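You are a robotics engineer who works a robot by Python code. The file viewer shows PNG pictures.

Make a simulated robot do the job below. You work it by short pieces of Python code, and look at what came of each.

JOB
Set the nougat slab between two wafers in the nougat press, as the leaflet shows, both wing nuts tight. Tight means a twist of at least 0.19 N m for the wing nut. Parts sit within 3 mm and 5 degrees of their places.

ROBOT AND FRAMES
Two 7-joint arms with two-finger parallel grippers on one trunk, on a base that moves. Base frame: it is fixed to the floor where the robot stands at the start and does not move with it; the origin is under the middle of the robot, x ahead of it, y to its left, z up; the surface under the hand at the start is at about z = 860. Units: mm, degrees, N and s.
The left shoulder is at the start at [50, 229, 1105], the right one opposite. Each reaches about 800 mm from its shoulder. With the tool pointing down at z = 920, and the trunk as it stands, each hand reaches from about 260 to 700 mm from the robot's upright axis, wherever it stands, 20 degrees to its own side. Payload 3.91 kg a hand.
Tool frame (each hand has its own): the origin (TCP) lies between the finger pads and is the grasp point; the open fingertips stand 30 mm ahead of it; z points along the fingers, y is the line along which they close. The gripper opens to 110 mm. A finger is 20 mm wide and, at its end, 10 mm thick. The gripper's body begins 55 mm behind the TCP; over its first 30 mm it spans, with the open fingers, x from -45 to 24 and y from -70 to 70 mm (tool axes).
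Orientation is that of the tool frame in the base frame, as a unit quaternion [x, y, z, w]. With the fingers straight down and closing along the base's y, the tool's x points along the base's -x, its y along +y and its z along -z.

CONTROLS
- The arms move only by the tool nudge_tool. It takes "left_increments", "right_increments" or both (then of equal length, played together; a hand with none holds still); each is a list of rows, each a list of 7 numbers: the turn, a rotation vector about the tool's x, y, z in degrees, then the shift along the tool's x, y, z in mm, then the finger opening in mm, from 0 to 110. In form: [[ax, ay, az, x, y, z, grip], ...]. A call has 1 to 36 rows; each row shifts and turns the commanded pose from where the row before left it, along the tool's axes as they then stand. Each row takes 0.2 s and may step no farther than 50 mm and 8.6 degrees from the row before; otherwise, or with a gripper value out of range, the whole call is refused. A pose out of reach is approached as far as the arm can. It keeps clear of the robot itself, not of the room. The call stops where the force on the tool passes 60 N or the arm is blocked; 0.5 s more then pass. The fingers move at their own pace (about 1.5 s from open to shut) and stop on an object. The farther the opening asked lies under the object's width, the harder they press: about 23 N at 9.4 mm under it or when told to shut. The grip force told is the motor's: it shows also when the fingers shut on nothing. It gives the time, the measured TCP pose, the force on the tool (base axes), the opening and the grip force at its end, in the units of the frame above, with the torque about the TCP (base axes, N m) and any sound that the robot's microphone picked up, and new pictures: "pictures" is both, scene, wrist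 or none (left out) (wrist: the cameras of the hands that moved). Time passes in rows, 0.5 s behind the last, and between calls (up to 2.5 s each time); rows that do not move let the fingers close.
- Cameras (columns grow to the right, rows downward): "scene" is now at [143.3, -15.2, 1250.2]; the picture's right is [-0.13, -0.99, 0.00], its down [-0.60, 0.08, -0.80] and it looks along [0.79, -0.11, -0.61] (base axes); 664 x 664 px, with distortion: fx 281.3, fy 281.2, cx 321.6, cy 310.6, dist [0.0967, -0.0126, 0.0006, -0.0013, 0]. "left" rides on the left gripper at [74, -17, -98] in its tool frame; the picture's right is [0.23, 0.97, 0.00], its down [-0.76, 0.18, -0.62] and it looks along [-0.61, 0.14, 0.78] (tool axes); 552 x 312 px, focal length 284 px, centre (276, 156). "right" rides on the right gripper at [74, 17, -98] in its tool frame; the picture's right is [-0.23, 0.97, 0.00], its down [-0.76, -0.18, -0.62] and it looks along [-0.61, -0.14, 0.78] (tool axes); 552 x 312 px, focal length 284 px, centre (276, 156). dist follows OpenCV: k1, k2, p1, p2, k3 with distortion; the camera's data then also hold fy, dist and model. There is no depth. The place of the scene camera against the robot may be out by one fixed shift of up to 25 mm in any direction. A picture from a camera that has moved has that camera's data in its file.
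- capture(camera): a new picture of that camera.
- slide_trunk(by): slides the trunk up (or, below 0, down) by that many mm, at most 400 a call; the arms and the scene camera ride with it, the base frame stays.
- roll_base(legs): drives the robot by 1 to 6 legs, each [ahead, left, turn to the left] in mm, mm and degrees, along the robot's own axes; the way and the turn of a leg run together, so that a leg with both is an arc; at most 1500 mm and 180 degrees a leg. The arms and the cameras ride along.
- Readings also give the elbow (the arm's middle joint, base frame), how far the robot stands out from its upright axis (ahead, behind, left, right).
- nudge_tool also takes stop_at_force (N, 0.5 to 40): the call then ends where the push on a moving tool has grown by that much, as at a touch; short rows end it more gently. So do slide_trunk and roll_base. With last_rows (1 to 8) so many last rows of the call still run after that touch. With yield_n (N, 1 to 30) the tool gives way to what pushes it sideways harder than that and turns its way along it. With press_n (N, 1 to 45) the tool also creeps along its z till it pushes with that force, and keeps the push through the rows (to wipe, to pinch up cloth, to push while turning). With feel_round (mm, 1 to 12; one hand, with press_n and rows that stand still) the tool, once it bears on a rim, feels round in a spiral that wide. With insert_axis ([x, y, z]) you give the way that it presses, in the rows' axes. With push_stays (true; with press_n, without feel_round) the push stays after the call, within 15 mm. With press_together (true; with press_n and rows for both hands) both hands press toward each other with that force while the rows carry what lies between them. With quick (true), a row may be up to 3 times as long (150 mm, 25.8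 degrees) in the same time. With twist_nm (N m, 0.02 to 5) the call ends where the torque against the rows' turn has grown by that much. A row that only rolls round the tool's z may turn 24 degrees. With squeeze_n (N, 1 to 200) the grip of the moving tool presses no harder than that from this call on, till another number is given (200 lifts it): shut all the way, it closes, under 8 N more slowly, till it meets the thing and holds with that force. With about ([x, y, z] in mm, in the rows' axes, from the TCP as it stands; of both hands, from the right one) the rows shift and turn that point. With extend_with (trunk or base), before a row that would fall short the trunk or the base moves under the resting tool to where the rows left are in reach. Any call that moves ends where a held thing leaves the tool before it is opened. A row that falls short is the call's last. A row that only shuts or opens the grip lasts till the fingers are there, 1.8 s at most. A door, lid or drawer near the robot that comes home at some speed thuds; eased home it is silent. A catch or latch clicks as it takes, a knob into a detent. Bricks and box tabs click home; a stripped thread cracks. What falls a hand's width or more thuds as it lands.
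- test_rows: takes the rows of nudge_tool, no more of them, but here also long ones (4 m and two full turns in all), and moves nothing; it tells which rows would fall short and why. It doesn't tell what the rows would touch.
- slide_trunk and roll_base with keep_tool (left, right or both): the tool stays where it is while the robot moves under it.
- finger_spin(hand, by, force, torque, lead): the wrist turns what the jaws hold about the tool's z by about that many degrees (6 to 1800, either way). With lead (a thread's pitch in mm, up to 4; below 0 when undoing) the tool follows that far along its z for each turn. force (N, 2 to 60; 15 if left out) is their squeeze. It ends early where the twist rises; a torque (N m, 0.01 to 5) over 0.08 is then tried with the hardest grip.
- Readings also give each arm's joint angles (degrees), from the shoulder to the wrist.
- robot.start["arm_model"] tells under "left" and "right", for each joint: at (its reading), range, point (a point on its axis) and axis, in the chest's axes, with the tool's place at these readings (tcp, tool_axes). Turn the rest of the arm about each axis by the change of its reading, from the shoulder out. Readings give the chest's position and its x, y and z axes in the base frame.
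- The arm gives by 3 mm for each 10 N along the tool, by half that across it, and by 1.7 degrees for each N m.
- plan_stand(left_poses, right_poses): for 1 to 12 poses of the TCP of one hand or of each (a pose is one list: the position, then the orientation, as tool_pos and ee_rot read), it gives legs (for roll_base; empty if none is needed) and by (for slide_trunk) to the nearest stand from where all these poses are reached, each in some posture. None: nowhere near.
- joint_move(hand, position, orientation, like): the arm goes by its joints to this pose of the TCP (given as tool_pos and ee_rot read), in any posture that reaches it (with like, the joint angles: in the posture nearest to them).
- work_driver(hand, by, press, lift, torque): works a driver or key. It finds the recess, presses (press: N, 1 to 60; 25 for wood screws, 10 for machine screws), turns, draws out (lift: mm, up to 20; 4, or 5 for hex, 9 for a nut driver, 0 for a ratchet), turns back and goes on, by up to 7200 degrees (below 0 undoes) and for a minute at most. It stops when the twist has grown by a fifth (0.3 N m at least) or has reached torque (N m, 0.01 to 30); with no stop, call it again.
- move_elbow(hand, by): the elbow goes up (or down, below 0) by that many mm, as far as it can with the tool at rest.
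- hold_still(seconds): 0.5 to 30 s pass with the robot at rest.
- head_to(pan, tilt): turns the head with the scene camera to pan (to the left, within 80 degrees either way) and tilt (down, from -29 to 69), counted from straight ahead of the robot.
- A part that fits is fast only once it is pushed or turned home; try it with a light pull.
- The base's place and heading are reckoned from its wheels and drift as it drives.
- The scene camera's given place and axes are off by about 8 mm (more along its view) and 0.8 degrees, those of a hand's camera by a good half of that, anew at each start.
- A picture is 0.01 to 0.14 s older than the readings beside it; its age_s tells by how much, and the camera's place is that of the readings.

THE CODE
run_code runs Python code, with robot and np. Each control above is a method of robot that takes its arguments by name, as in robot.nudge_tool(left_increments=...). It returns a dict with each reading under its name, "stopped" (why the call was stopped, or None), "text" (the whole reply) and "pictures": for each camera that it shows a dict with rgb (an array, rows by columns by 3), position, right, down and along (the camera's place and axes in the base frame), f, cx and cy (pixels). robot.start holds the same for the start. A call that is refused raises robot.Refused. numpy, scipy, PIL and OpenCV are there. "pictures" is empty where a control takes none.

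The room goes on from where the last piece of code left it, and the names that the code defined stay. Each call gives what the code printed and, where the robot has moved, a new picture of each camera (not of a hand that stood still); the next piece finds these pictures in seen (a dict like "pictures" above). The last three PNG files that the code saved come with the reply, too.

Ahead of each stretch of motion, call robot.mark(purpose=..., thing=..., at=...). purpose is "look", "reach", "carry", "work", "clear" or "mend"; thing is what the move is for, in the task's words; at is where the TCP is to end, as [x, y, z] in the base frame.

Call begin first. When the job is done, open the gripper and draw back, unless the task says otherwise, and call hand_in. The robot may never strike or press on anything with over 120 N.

Request:
begin()

```text
The code runs in /workdir/runs/start0.
time: 0.0
left_tool_pos: [413.5, 51.1, 1169.3]
left_ee_rot: [-0.001, 1.0, -0.001, 0.0]
left_wrist_force: [-0.5, -0.1, 0.3]
left_torque: [-0.02, 0.0, -0.05]
left_opening: 110.1
left_finger_force: 0.0
left_joint angles: [119.7, 19.4, -82.7, 84.7, -62.4, 108.3, -108.2]
left_elbow: [309.0, 314.3, 1254.8]
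right_tool_pos: [423.3, -392.7, 1169.2]
right_ee_rot: [-0.001, 1.0, 0.001, 0.0]
right_wrist_force: [0.0, 0.6, 0.5]
right_torque: [0.0, -0.01, 0.02]
right_opening: 109.9
right_finger_force: 0.0
right_joint angles: [112.8, -19.7, 73.4, 83.8, 69.3, 115.2, 107.9]
right_elbow: [322.8, -144.3, 1223.3]
trunk travel left (down, up): [-325.0, 178.0]
robot x, y, heading: [3.3, 3.0, 0.1]
stands out: [468.0, 295.0, 376.0, 462.0]
chest position: [0.2, 1.0, 1105.1]
chest axes: [[1.0, 0.0, 0.0], [0.0, 1.0, 0.0], [0.0, 0.0, 1.0]]
head pan, tilt: [-7.6, 37.3]
at 0 s; pictures: scene, right, left
```

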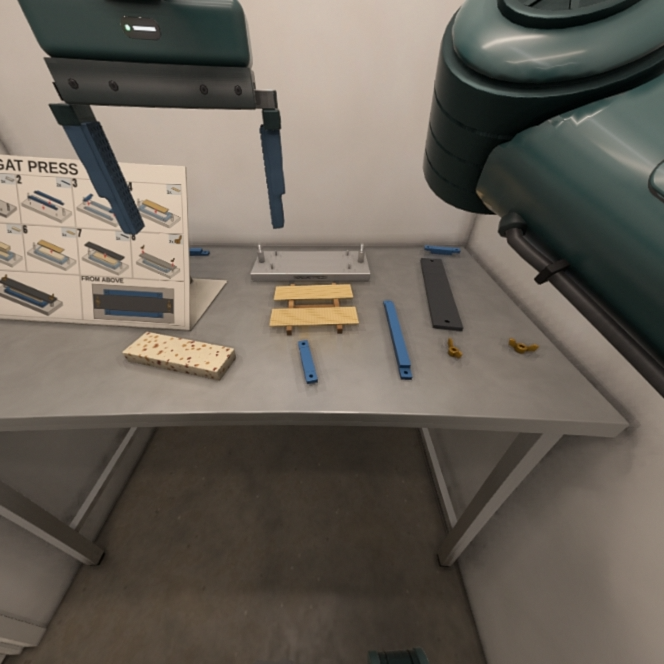

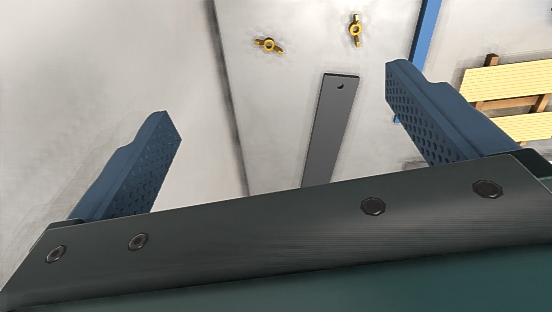

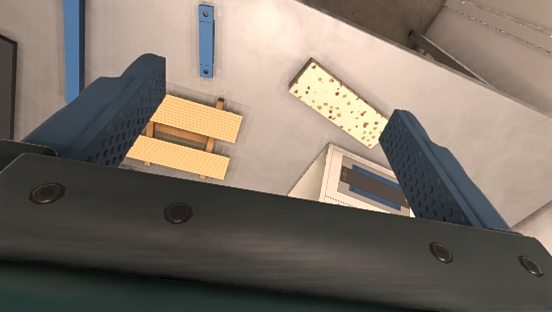

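```python
from PIL import Image
import os
print(os.getcwd(), os.listdir('.'))
print(robot.start.keys())
P=robot.start['pictures']
for k in P:
    print(k,{a:(b if a!='rgb' else b.shape) for a,b in P[k].items()})
def crop(p,box,s=4,name='c.png'):
    im=Image.fromarray(p['rgb'] if isinstance(p,dict) else p).crop(box)
    im=im.resize((im.width*s,im.height*s),Image.LANCZOS); im.save(name)
crop(P['scene'],(0,140,240,350),5,'a.png')
crop(P['scene'],(230,220,560,400),4,'b.png')
print(robot.start['arm_model'])
```

```text
/workdir/runs/start0 ['now.json', '.link', '.new', '.mark', '.shown', 'printed.txt', 'pics']
dict_keys(['stopped', 'text', 'time', 'left_tool_pos', 'left_ee_rot', 'left_wrist_force', 'left_torque', 'left_opening', 'left_finger_force', 'left_joint angles', 'left_elbow', 'right_tool_pos', 'right_ee_rot', 'right_wrist_force', 'right_torque', 'right_opening', 'right_finger_force', 'right_joint angles', 'right_elbow', 'trunk travel left (down, up)', 'robot x, y, heading', 'stands out', 'chest position', 'chest axes', 'head pan, tilt', 'pictures', 'arm_model'])
scene {'position': array([ 143.3,  -15.2, 1250.2]), 'right': array([-0.1325, -0.9912,  0.    ]), 'down': array([-0.6001,  0.0802, -0.7959]), 'along': array([ 0.7888, -0.1055, -0.6055]), 'f': 281.3, 'cx': 321.6, 'cy': 310.6, 'fy': 281.2, 'dist': array([ 0.0967, -0.0126,  0.0006, -0.0013,  0.    ]), 'model': 'radial', 'age_s': 0.087, 'rgb': (664, 664, 3)}
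right {'position': array([ 348.7, -373.4, 1267.6]), 'right': array([ 2.272e-01,  9.738e-01, -8.000e-04]), 'down': array([ 0.7617, -0.1772,  0.6232]), 'along': array([ 0.6068, -0.1422, -0.782 ]), 'f': 283.5, 'cx': 276.0, 'cy': 156.0, 'age_s': 0.08, 'rgb': (312, 552, 3)}
left {'position': array([ 339. ,   35.5, 1266.2]), 'right': array([-0.2297,  0.9732, -0.001 ]), 'down': array([0.7614, 0.1804, 0.6228]), 'along': array([ 0.6062,  0.1423, -0.7824]), 'f': 283.5, 'cx': 276.0, 'cy': 156.0, 'age_s': 0.097, 'rgb': (312, 552, 3)}
{'left': {'at': [119.68, 19.36, -82.67, 84.71, -62.39, 108.33, -108.15], 'range': [[-66.0, 170.0], [-23.0, 147.0], [-147.0, 147.0], [2.0, 144.0], [-164.0, 164.0], [-115.0, 115.0], [-172.0, 172.0]], 'point': [[50.0, 164.6, 0.0], [50.0, 229.0, 0.0], [126.2, 259.8, 43.4], [308.6, 313.1, 150.3], [353.0, 234.9, 189.4], [413.6, 51.0, 253.7], [413.7, 51.0, 198.7]], 'axis': [[0.0, -1.0, 0.0], [-0.4951, 0.0, 0.8688], [-0.8197, -0.3315, -0.4671], [0.5278, -0.1203, -0.8408], [-0.2972, 0.9012, -0.3155], [0.9497, 0.3132, 0.0001], [-0.0004, 0.001, 1.0]], 'slides': [False, False, False, False, False, False, False], 'tcp': [413.7, 50.8, 63.7], 'tool_axes': [[-1.0, -0.0018, -0.0004], [-0.0018, 1.0, -0.001], [0.0004, -0.001, -1.0]]}, 'right': {'at': [112.78, -19.66, 73.37, 83.81, 69.26, 115.16, 107.94], 'range': [[-66.0, 170.0], [-23.0, 147.0], [-147.0, 147.0], [2.0, 144.0], [-164.0, 164.0], [-115.0, 115.0], [-172.0, 172.0]], 'point': [[50.0, -164.6, 0.0], [50.0, -229.0, 0.0], [130.7, -197.7, 33.9], [322.9, -142.7, 120.8], [366.5, -216.7, 168.1], [423.5, -392.3, 254.9], [423.5, -392.4, 199.9]], 'axis': [[0.0, -1.0, 0.0], [0.3871, 0.0, -0.922], [0.8683, 0.3365, 0.3646], [0.4597, -0.2695, -0.8462], [0.279, -0.8608, 0.4257], [0.9513, 0.3084, 0.0001], [0.0003, -0.0005, -1.0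]], 'slides': [False, False, False, False, False, False, False], 'tcp': [423.5, -392.4, 64.9], 'tool_axes': [[-1.0, -0.0003, -0.0003], [-0.0003, 1.0, -0.0005], [0.0003, -0.0005, -1.0]]}}
at 0 s; pictures: a.png, b.png
```

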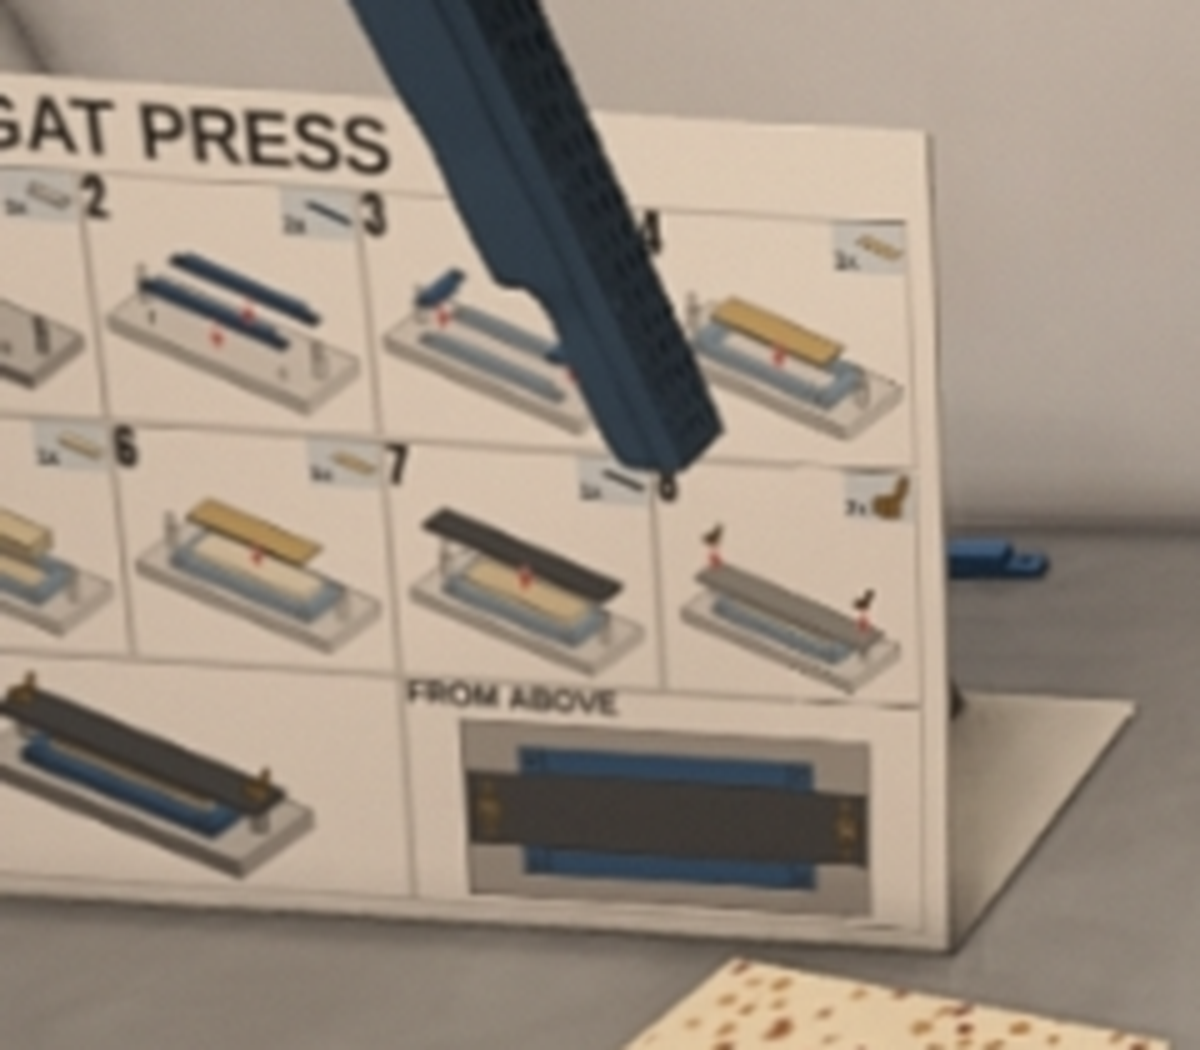

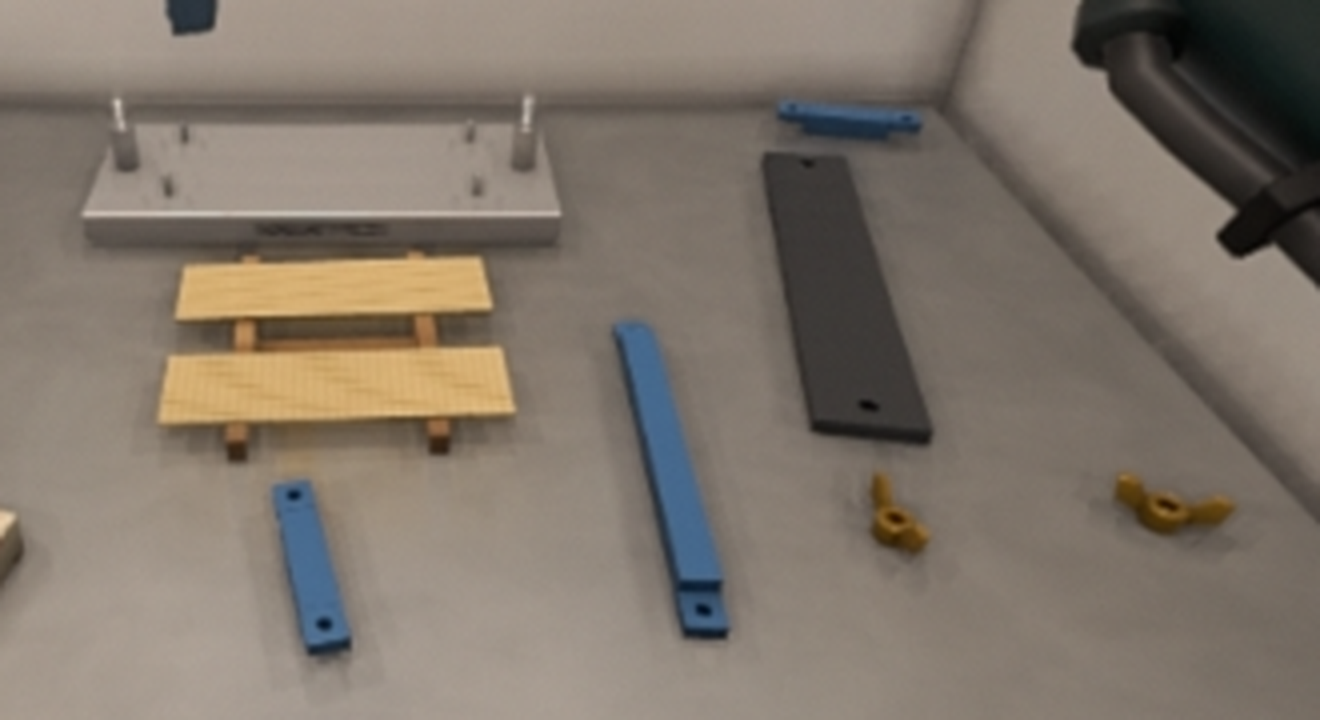

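```python
robot.mark(purpose="look", thing="leaflet", at=[413.5,51.1,1169.3])
r=robot.head_to(pan=25,tilt=30)
S1=r['pictures']['scene']
print({a:b for a,b in S1.items() if a!='rgb'})
```

```text
{'position': array([ 139.2,   51.2, 1265.4]), 'right': array([ 0.4222, -0.9065,  0.    ]), 'down': array([-0.4519, -0.2105, -0.8669]), 'along': array([ 0.7858,  0.366 , -0.4985]), 'f': 281.3, 'cx': 321.6, 'cy': 310.6, 'fy': 281.2, 'dist': array([ 0.0967, -0.0126,  0.0006, -0.0013,  0.    ]), 'model': 'radial', 'age_s': 0.071}
at 1 s; pictures: scene
```

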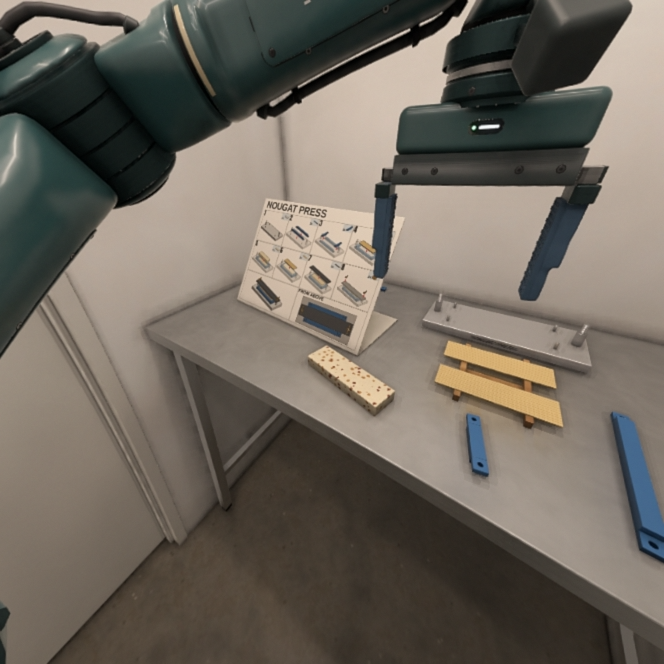

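```python
S0=P['scene']
crop(S1,(230,190,410,360),7,'a.png')
crop(S1,(400,270,664,500),5,'b.png')
```

```text
at 1 s; pictures: a.png, b.png
```

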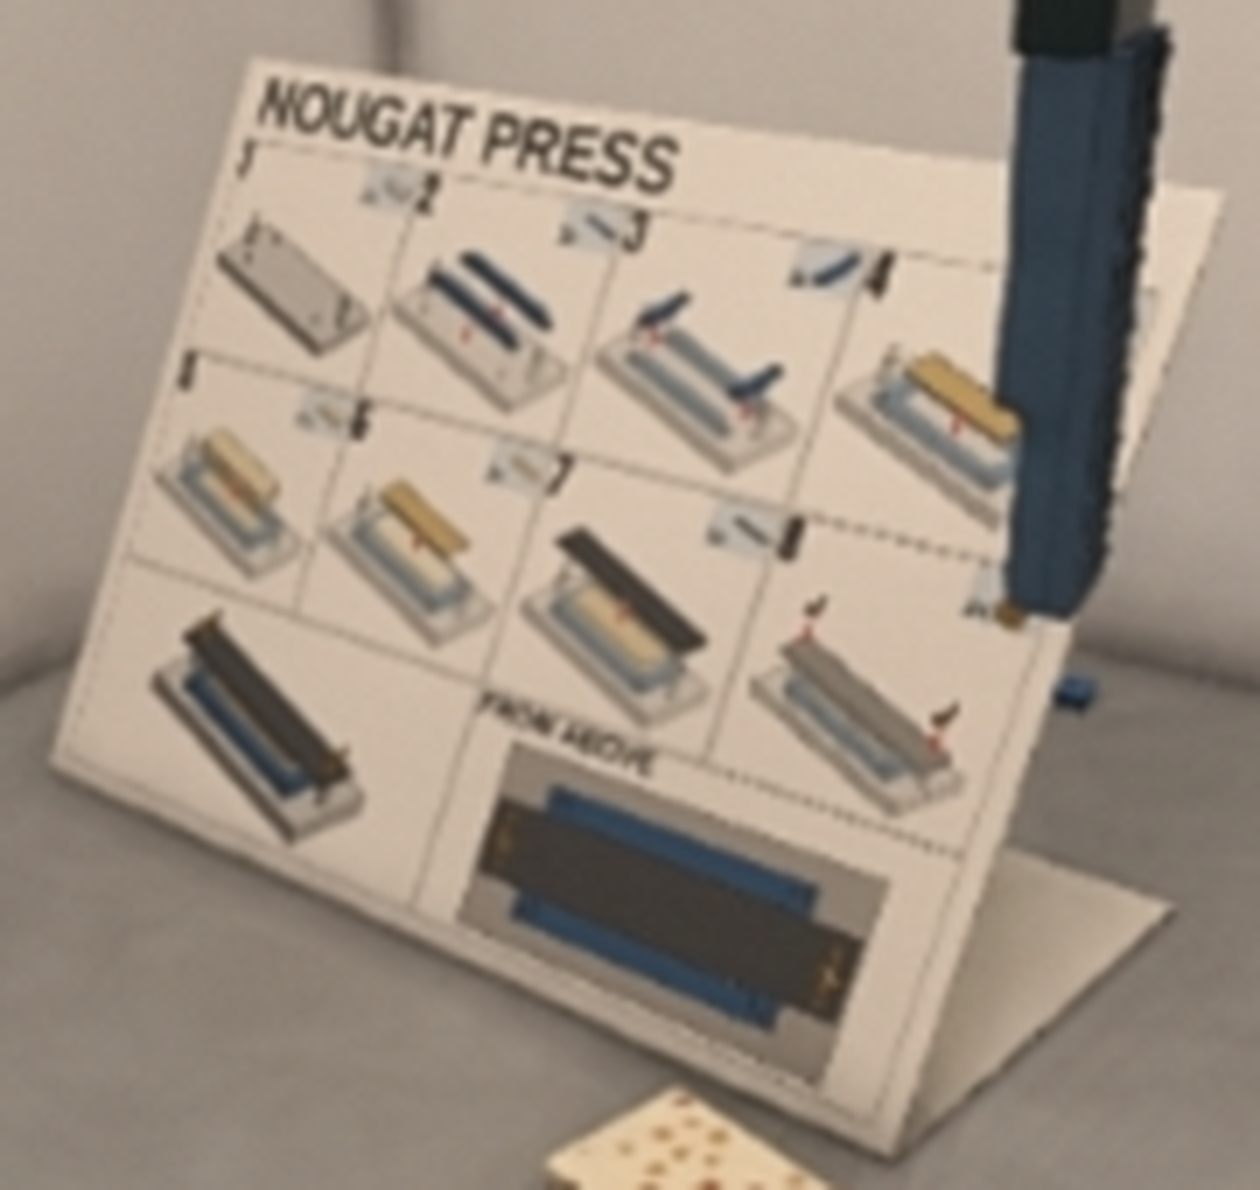

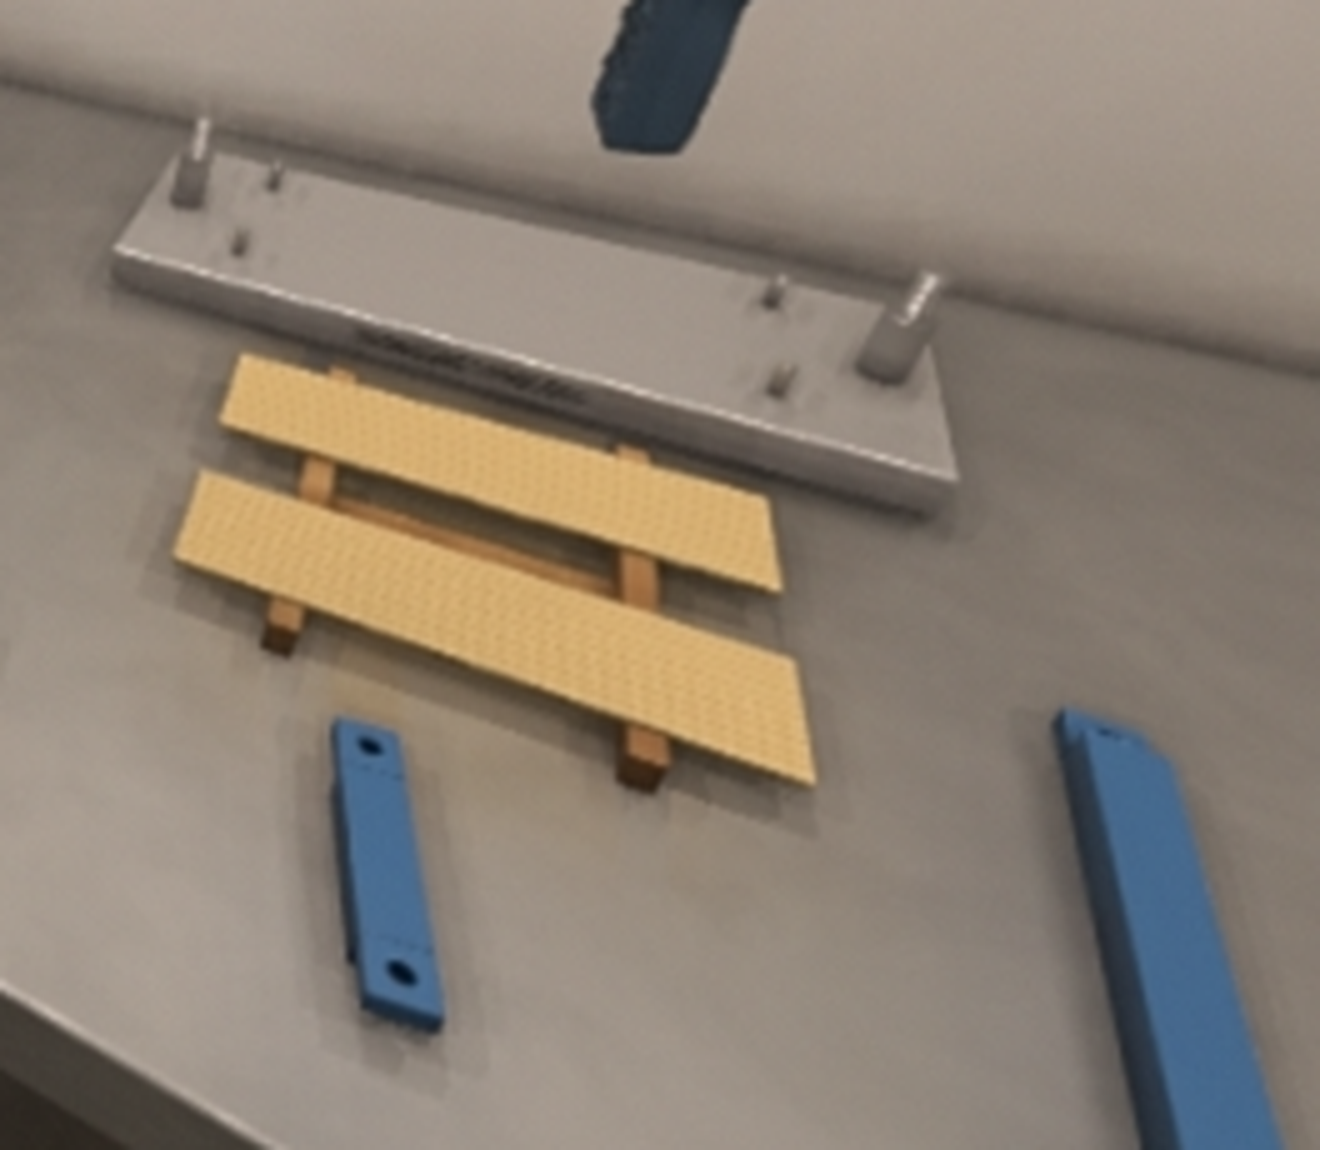

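```python
import cv2
from scipy.spatial.transform import Rotation as Rot
from scipy.optimize import least_squares
np.set_printoptions(precision=1,suppress=True,linewidth=160)
def ray(p,u,v):
    if 'dist' in p:
        K=np.array([[p['f'],0,p['cx']],[0,p.get('fy',p['f']),p['cy']],[0,0,1]])
        x,y=cv2.undistortPointsIter(np.array([[[u,v]]],float),K,np.array(p['dist']),None,None,(3,100,1e-9))[0,0]
    else:
        x,y=(u-p['cx'])/p['f'],(v-p['cy'])/p['f']
    d=p['right']*x+p['down']*y+p['along']
    return np.array(p['position'],float),d/np.linalg.norm(d)
def bp(p,u,v,z):
    o,d=ray(p,u,v); return o+d*(z-o[2])/d[2]
def proj(p,X):
    X=np.atleast_2d(X)-p['position']
    c=np.stack([X@p['right'],X@p['down'],X@p['along']],1)
    if 'dist' in p:
        K=np.array([[p['f'],0,p['cx']],[0,p.get('fy',p['f']),p['cy']],[0,0,1]])
        return cv2.projectPoints(c,np.zeros(3),np.zeros(3),K,np.array(p['dist']))[0][:,0]
    return np.stack([p['cx']+p['f']*c[:,0]/c[:,2],p['cy']+p['f']*c[:,1]/c[:,2]],1)
def tri(obs):
    A=np.zeros((3,3));b=np.zeros(3)
    for p,u,v in obs:
        o,d=ray(p,u,v);M=np.eye(3)-np.outer(d,d);A+=M;b+=M@o
    X=np.linalg.solve(A,b)
    return X,[proj(p,X)[0]-[u,v] for p,u,v in obs]
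def ortho(p,x0,x1,y0,y1,z,s=3,name='o.png',grid=20):
    # top-down: image up=+x, left=+y
    xs=np.arange(x1,x0,-1/s);ys=np.arange(y1,y0,-1/s)
    Y,X=np.meshgrid(ys,xs)
    uv=proj(p,np.stack([X.ravel(),Y.ravel(),np.full(X.size,z)],1)).reshape(X.shape+(2,)).astype(np.float32)
    im=cv2.remap(p['rgb'],uv[...,0],uv[...,1],cv2.INTER_CUBIC)
    im=np.ascontiguousarray(im)
    if grid:
        ov=im.copy()
        for x in np.arange(np.ceil(x0/grid)*grid,x1,grid):
            r=int(round((x1-x)*s));cv2.line(ov,(0,r),(im.shape[1],r),(0,255,0),1);cv2.putText(im,str(int(x)),(2,r-2),0,0.4,(255,0,0),1)
        for y in np.arange(np.ceil(y0/grid)*grid,y1,grid):
            c=int(round((y1-y)*s));cv2.line(ov,(c,0),(c,im.shape[0]),(0,255,0),1);cv2.putText(im,str(int(y)),(c+2,12),0,0.4,(255,0,0),1)
        im=cv2.addWeighted(im,0.8,ov,0.2,0)
    if name: Image.fromarray(im).save(name)
    return im
ortho(S0,300,900,-500,400,860,s=1.6,name='a.png',grid=50)
ortho(S1,300,900,-300,600,860,s=1.6,name='b.png',grid=50)
crop(P['left'],(0,0,552,312),3,'c.png')
```

```text
at 1 s; pictures: a.png, b.png, c.png
```

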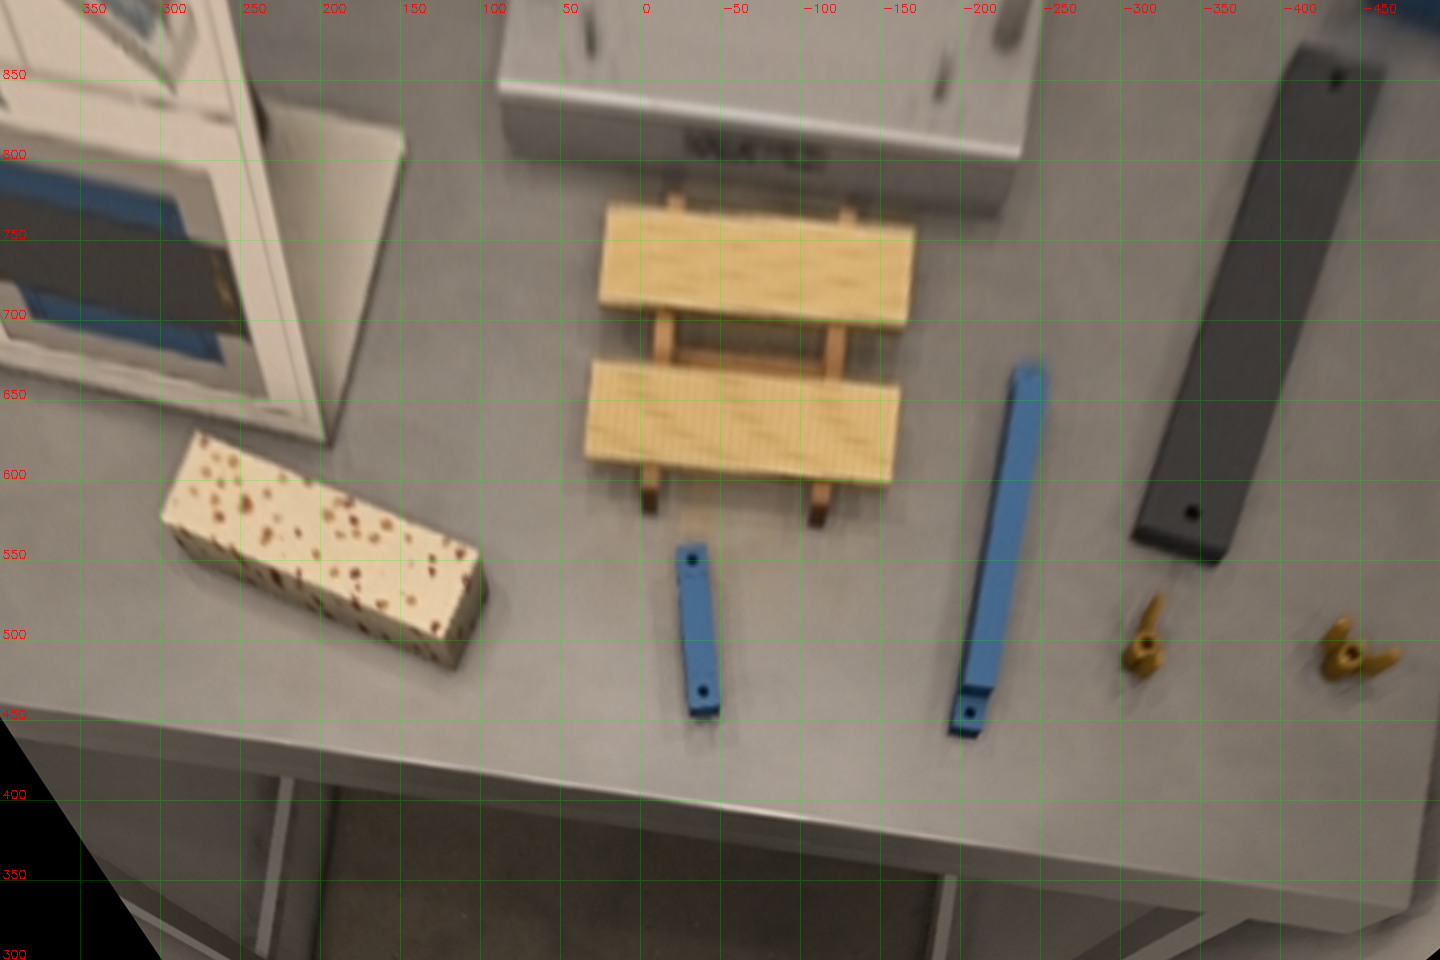

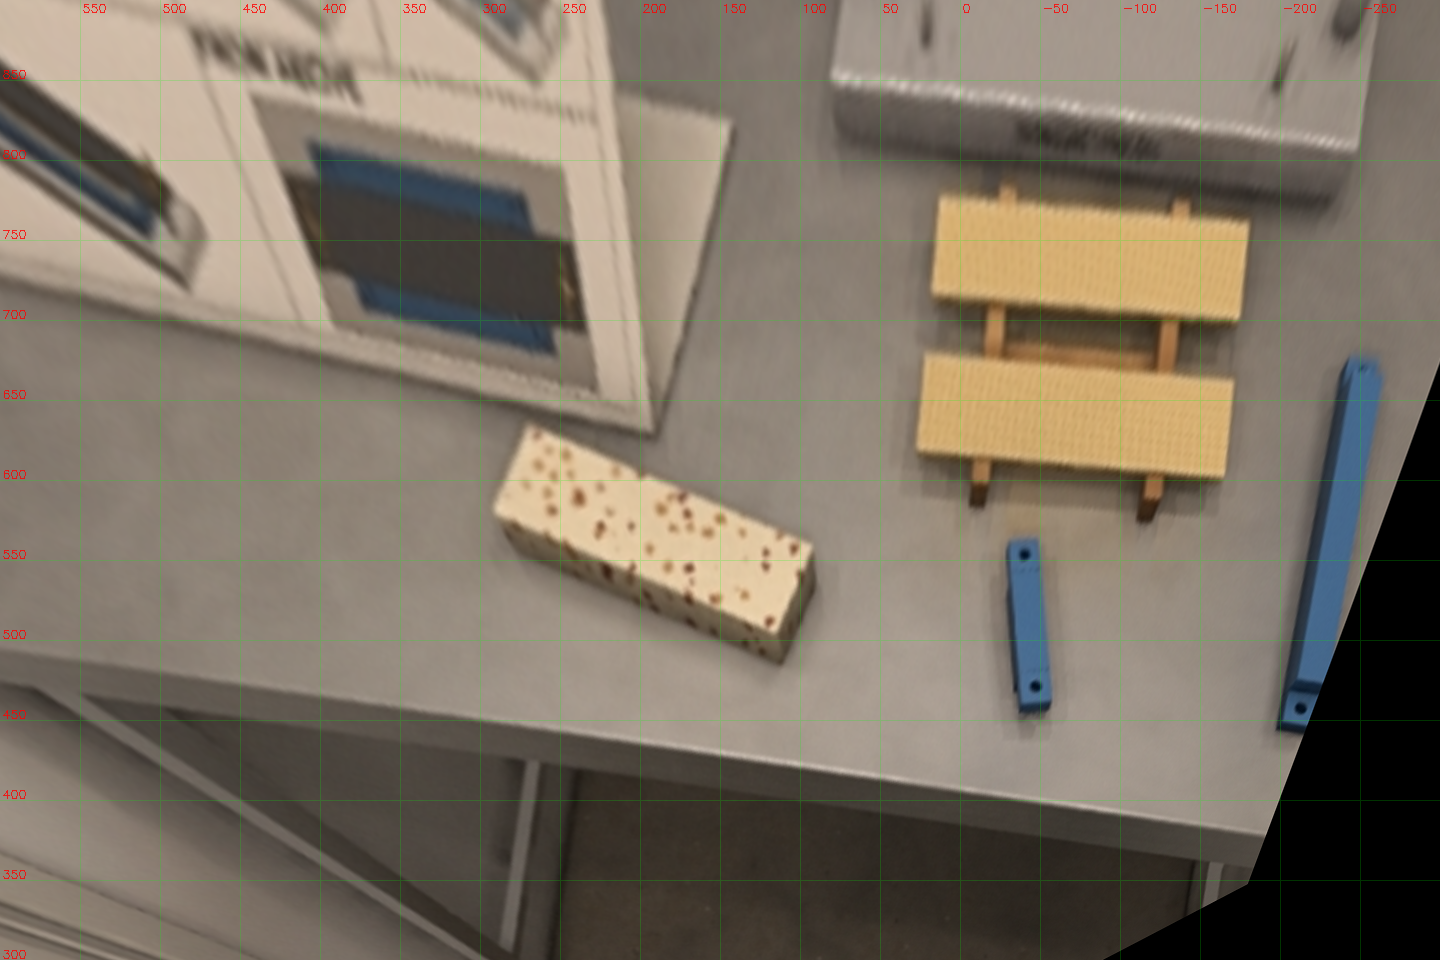

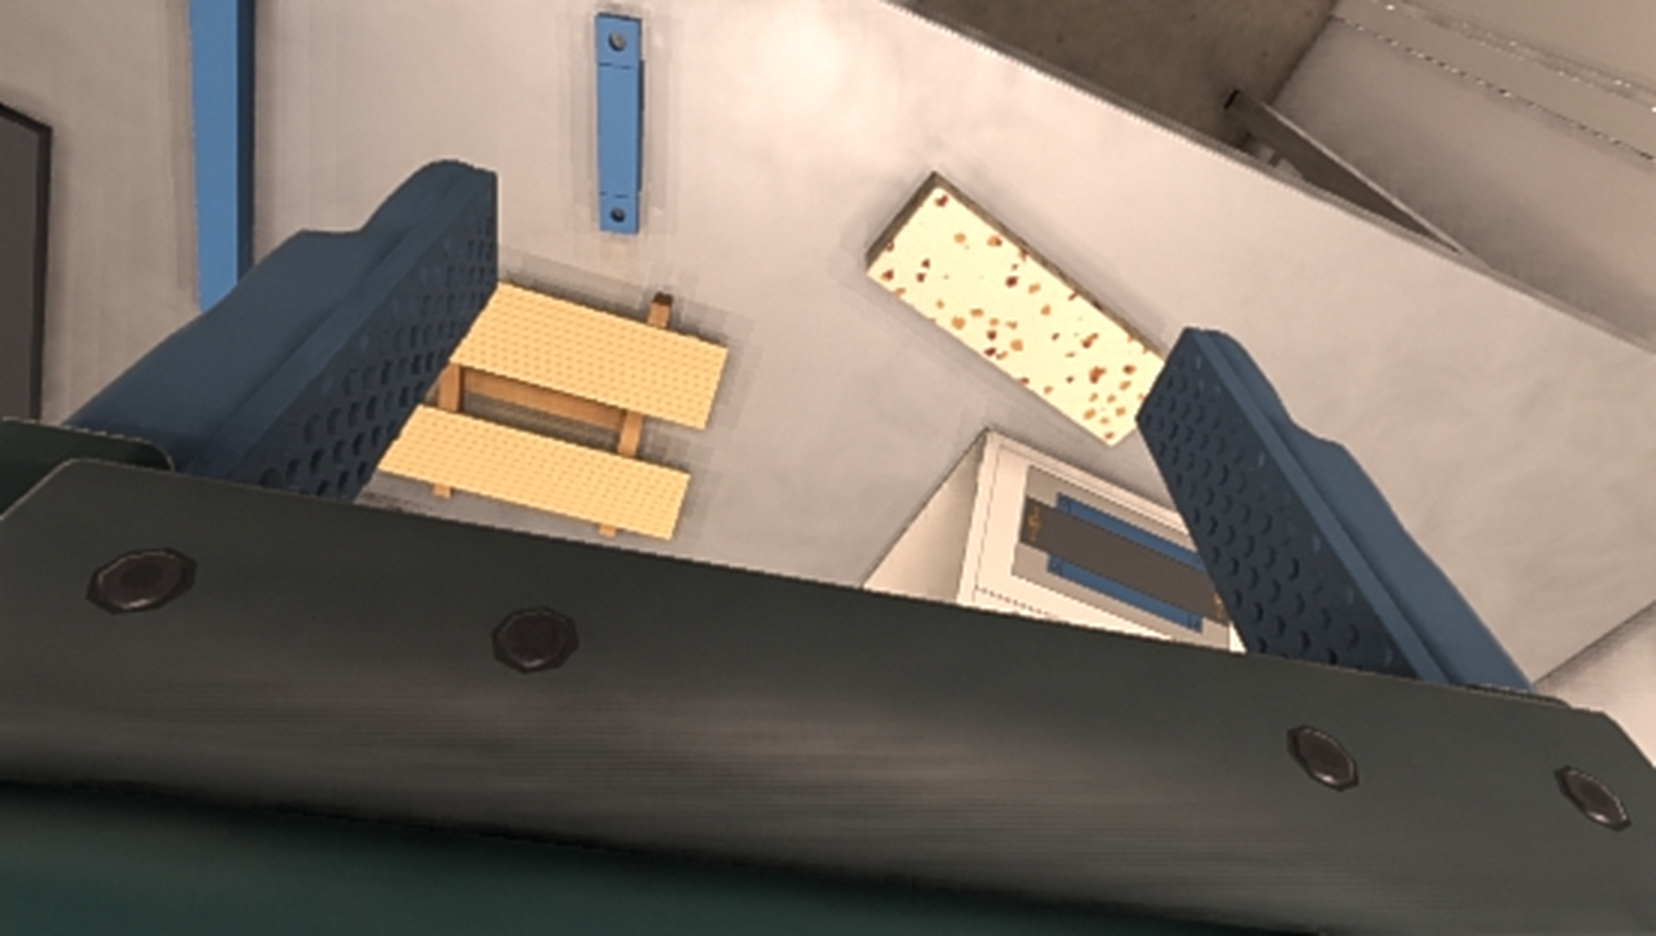

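```python
L0=P['left'];R0=P['right']
ortho(L0,300,900,-500,400,860,s=1.6,name='a.png',grid=50)
ortho(R0,300,900,-600,300,860,s=1.6,name='b.png',grid=50)
ortho(S0,600,1200,-600,400,860,s=1.4,name='c.png',grid=50)
```

```text
at 1 s; pictures: a.png, b.png, c.png
```

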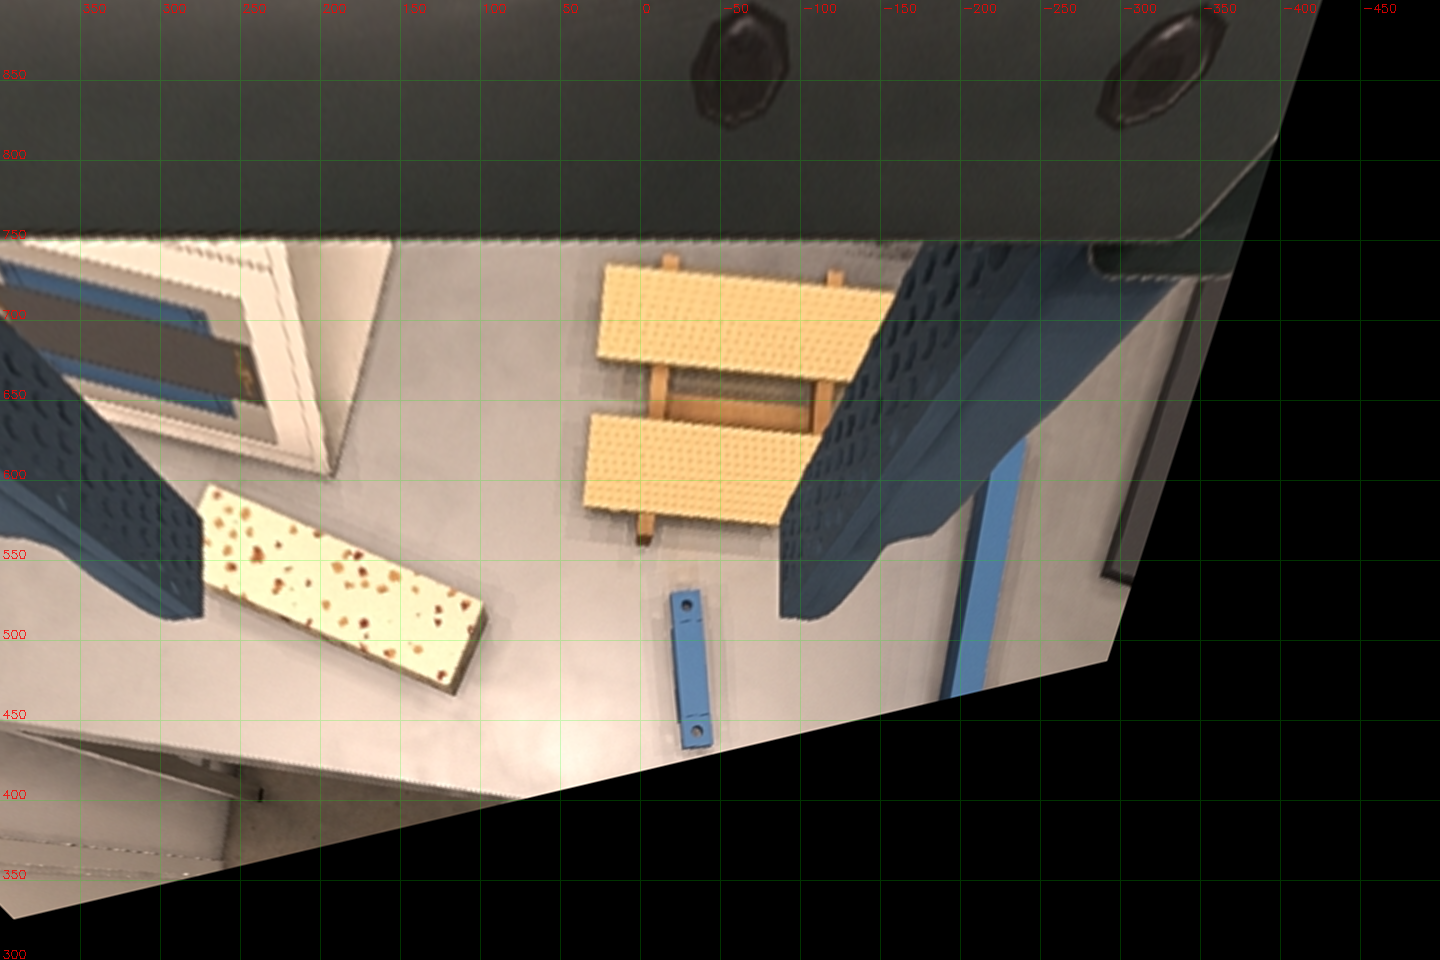

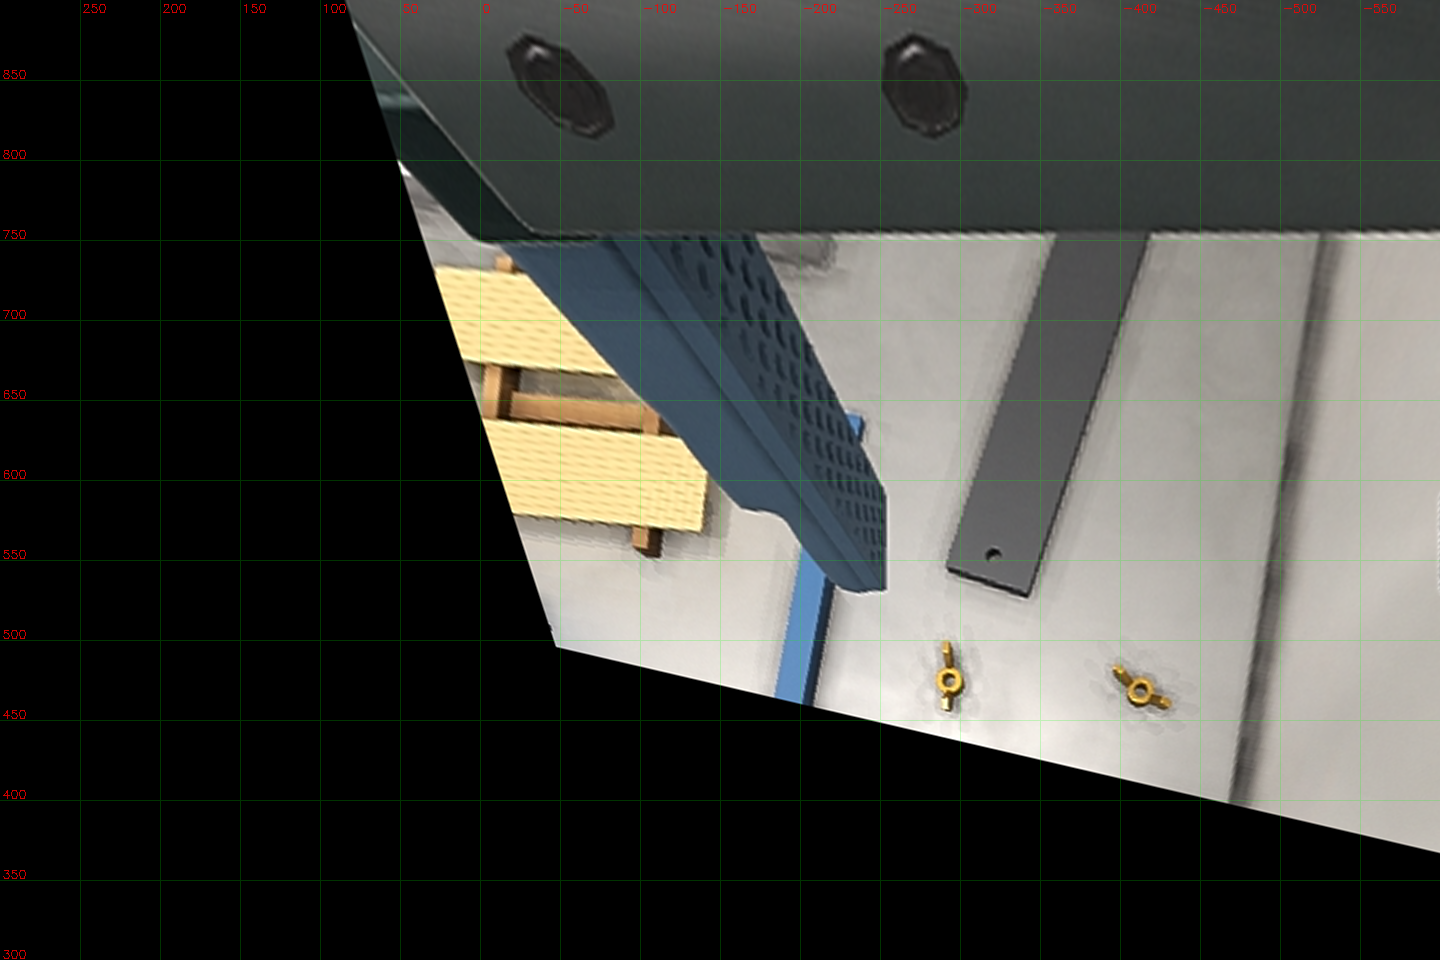

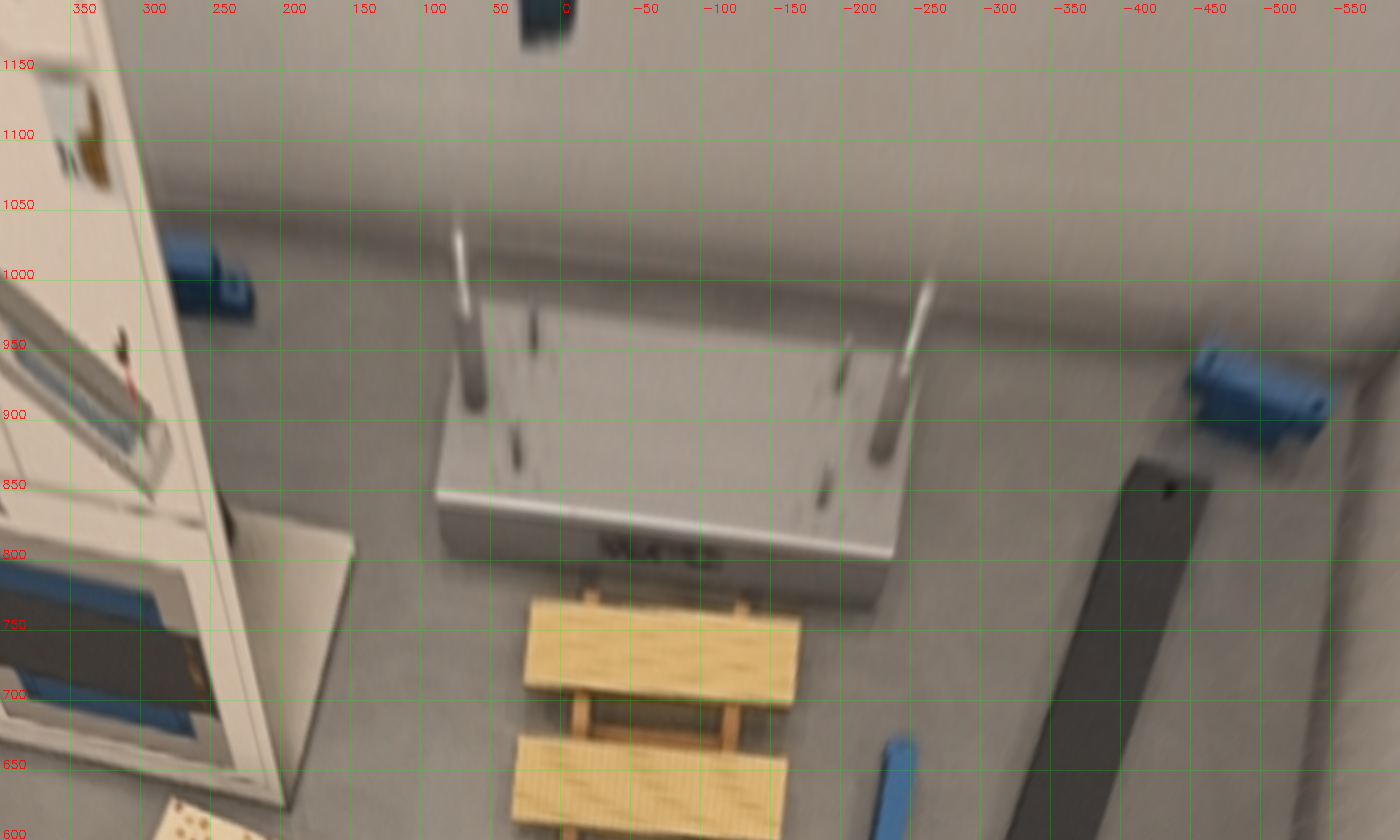

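```python
robot.mark(purpose="look", thing="room between robot and table", at=[413.5,51.1,1169.3])
r=robot.head_to(pan=-7.5,tilt=66)
S2=r['pictures']['scene']
print({a:b for a,b in S2.items() if a!='rgb'})
print(r['text'])
```

```text
{'position': array([ 102.5,   -9.7, 1201.8]), 'right': array([-0.1, -1. ,  0. ]), 'down': array([-0.9,  0.1, -0.4]), 'along': array([ 0.4, -0.1, -0.9]), 'f': 281.3, 'cx': 321.6, 'cy': 310.6, 'fy': 281.2, 'dist': array([ 0.1, -0. ,  0. , -0. ,  0. ]), 'model': 'radial', 'age_s': 0.094}
time: 2.8
left_tool_pos: [413.5, 51.1, 1169.3]
left_ee_rot: [-0.001, 1.0, -0.001, 0.0]
left_wrist_force: [0.4, 0.1, -0.6]
left_torque: [0.01, 0.0, -0.02]
left_opening: 110.1
left_finger_force: 0.1
left_joint angles: [119.7, 19.4, -82.7, 84.7, -62.4, 108.3, -108.2]
left_elbow: [309.0, 314.3, 1254.8]
right_tool_pos: [423.3, -392.7, 1169.2]
right_ee_rot: [-0.001, 1.0, 0.001, 0.0]
right_wrist_force: [0.8, 0.1, -0.3]
right_torque: [0.01, 0.02, 0.04]
right_opening: 109.9
right_finger_force: 0.0
right_joint angles: [112.8, -19.7, 73.4, 83.8, 69.3, 115.2, 107.9]
right_elbow: [322.8, -144.3, 1223.3]
trunk travel left (down, up): [-325.0, 178.0]
robot x, y, heading: [3.3, 3.0, 0.1]
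stands out: [468.0, 295.0, 376.0, 462.0]
chest position: [0.2, 1.0, 1105.1]
chest axes: [[1.0, 0.0, 0.0], [0.0, 1.0, 0.0], [0.0, 0.0, 1.0]]
head pan, tilt: [-7.5, 66.1]
at 3 s; pictures: scene
```

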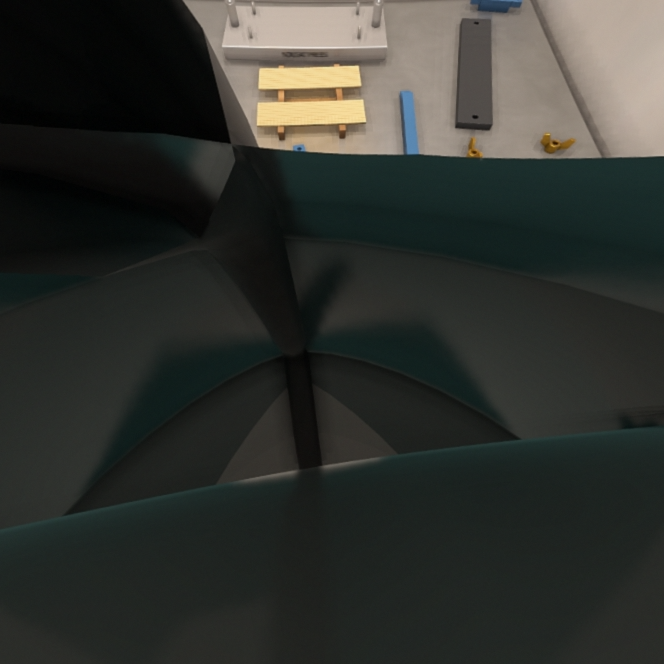

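```python
def zoom(p,box,s=6,name='z.png',pts=None,step=10):
    im=Image.fromarray(p['rgb']).crop(box)
    im=np.array(im.resize((im.width*s,im.height*s),Image.BICUBIC))
    x0,y0,x1,y1=box
    for u in range(int(np.ceil(x0/step))*step,x1,step):
        c=int((u-x0+0.5)*s); cv2.line(im,(c,0),(c,8),(255,0,0),1); 
        if u%(2*step)==0: cv2.putText(im,str(u),(c-12,20),0,0.4,(255,0,0),1)
    for v in range(int(np.ceil(y0/step))*step,y1,step):
        c=int((v-y0+0.5)*s); cv2.line(im,(0,c),(8,c),(255,0,0),1); 
        if v%(2*step)==0: cv2.putText(im,str(v),(10,c+4),0,0.4,(255,0,0),1)
    if pts is not None:
        for u,v in pts:
            c=(int(round((u-x0+0.5)*s-0.5)),int(round((v-y0+0.5)*s-0.5))); cv2.drawMarker(im,c,(0,255,0),cv2.MARKER_CROSS,9,1)
    if name: Image.fromarray(im).save(name)
    return im
zoom(S0,(110,230,380,400),5,'a.png')
zoom(S1,(290,280,620,490),4,'b.png')
zoom(L0,(100,0,400,200),5,'c.png')
```

```text
at 3 s; pictures: a.png, b.png, c.png
```

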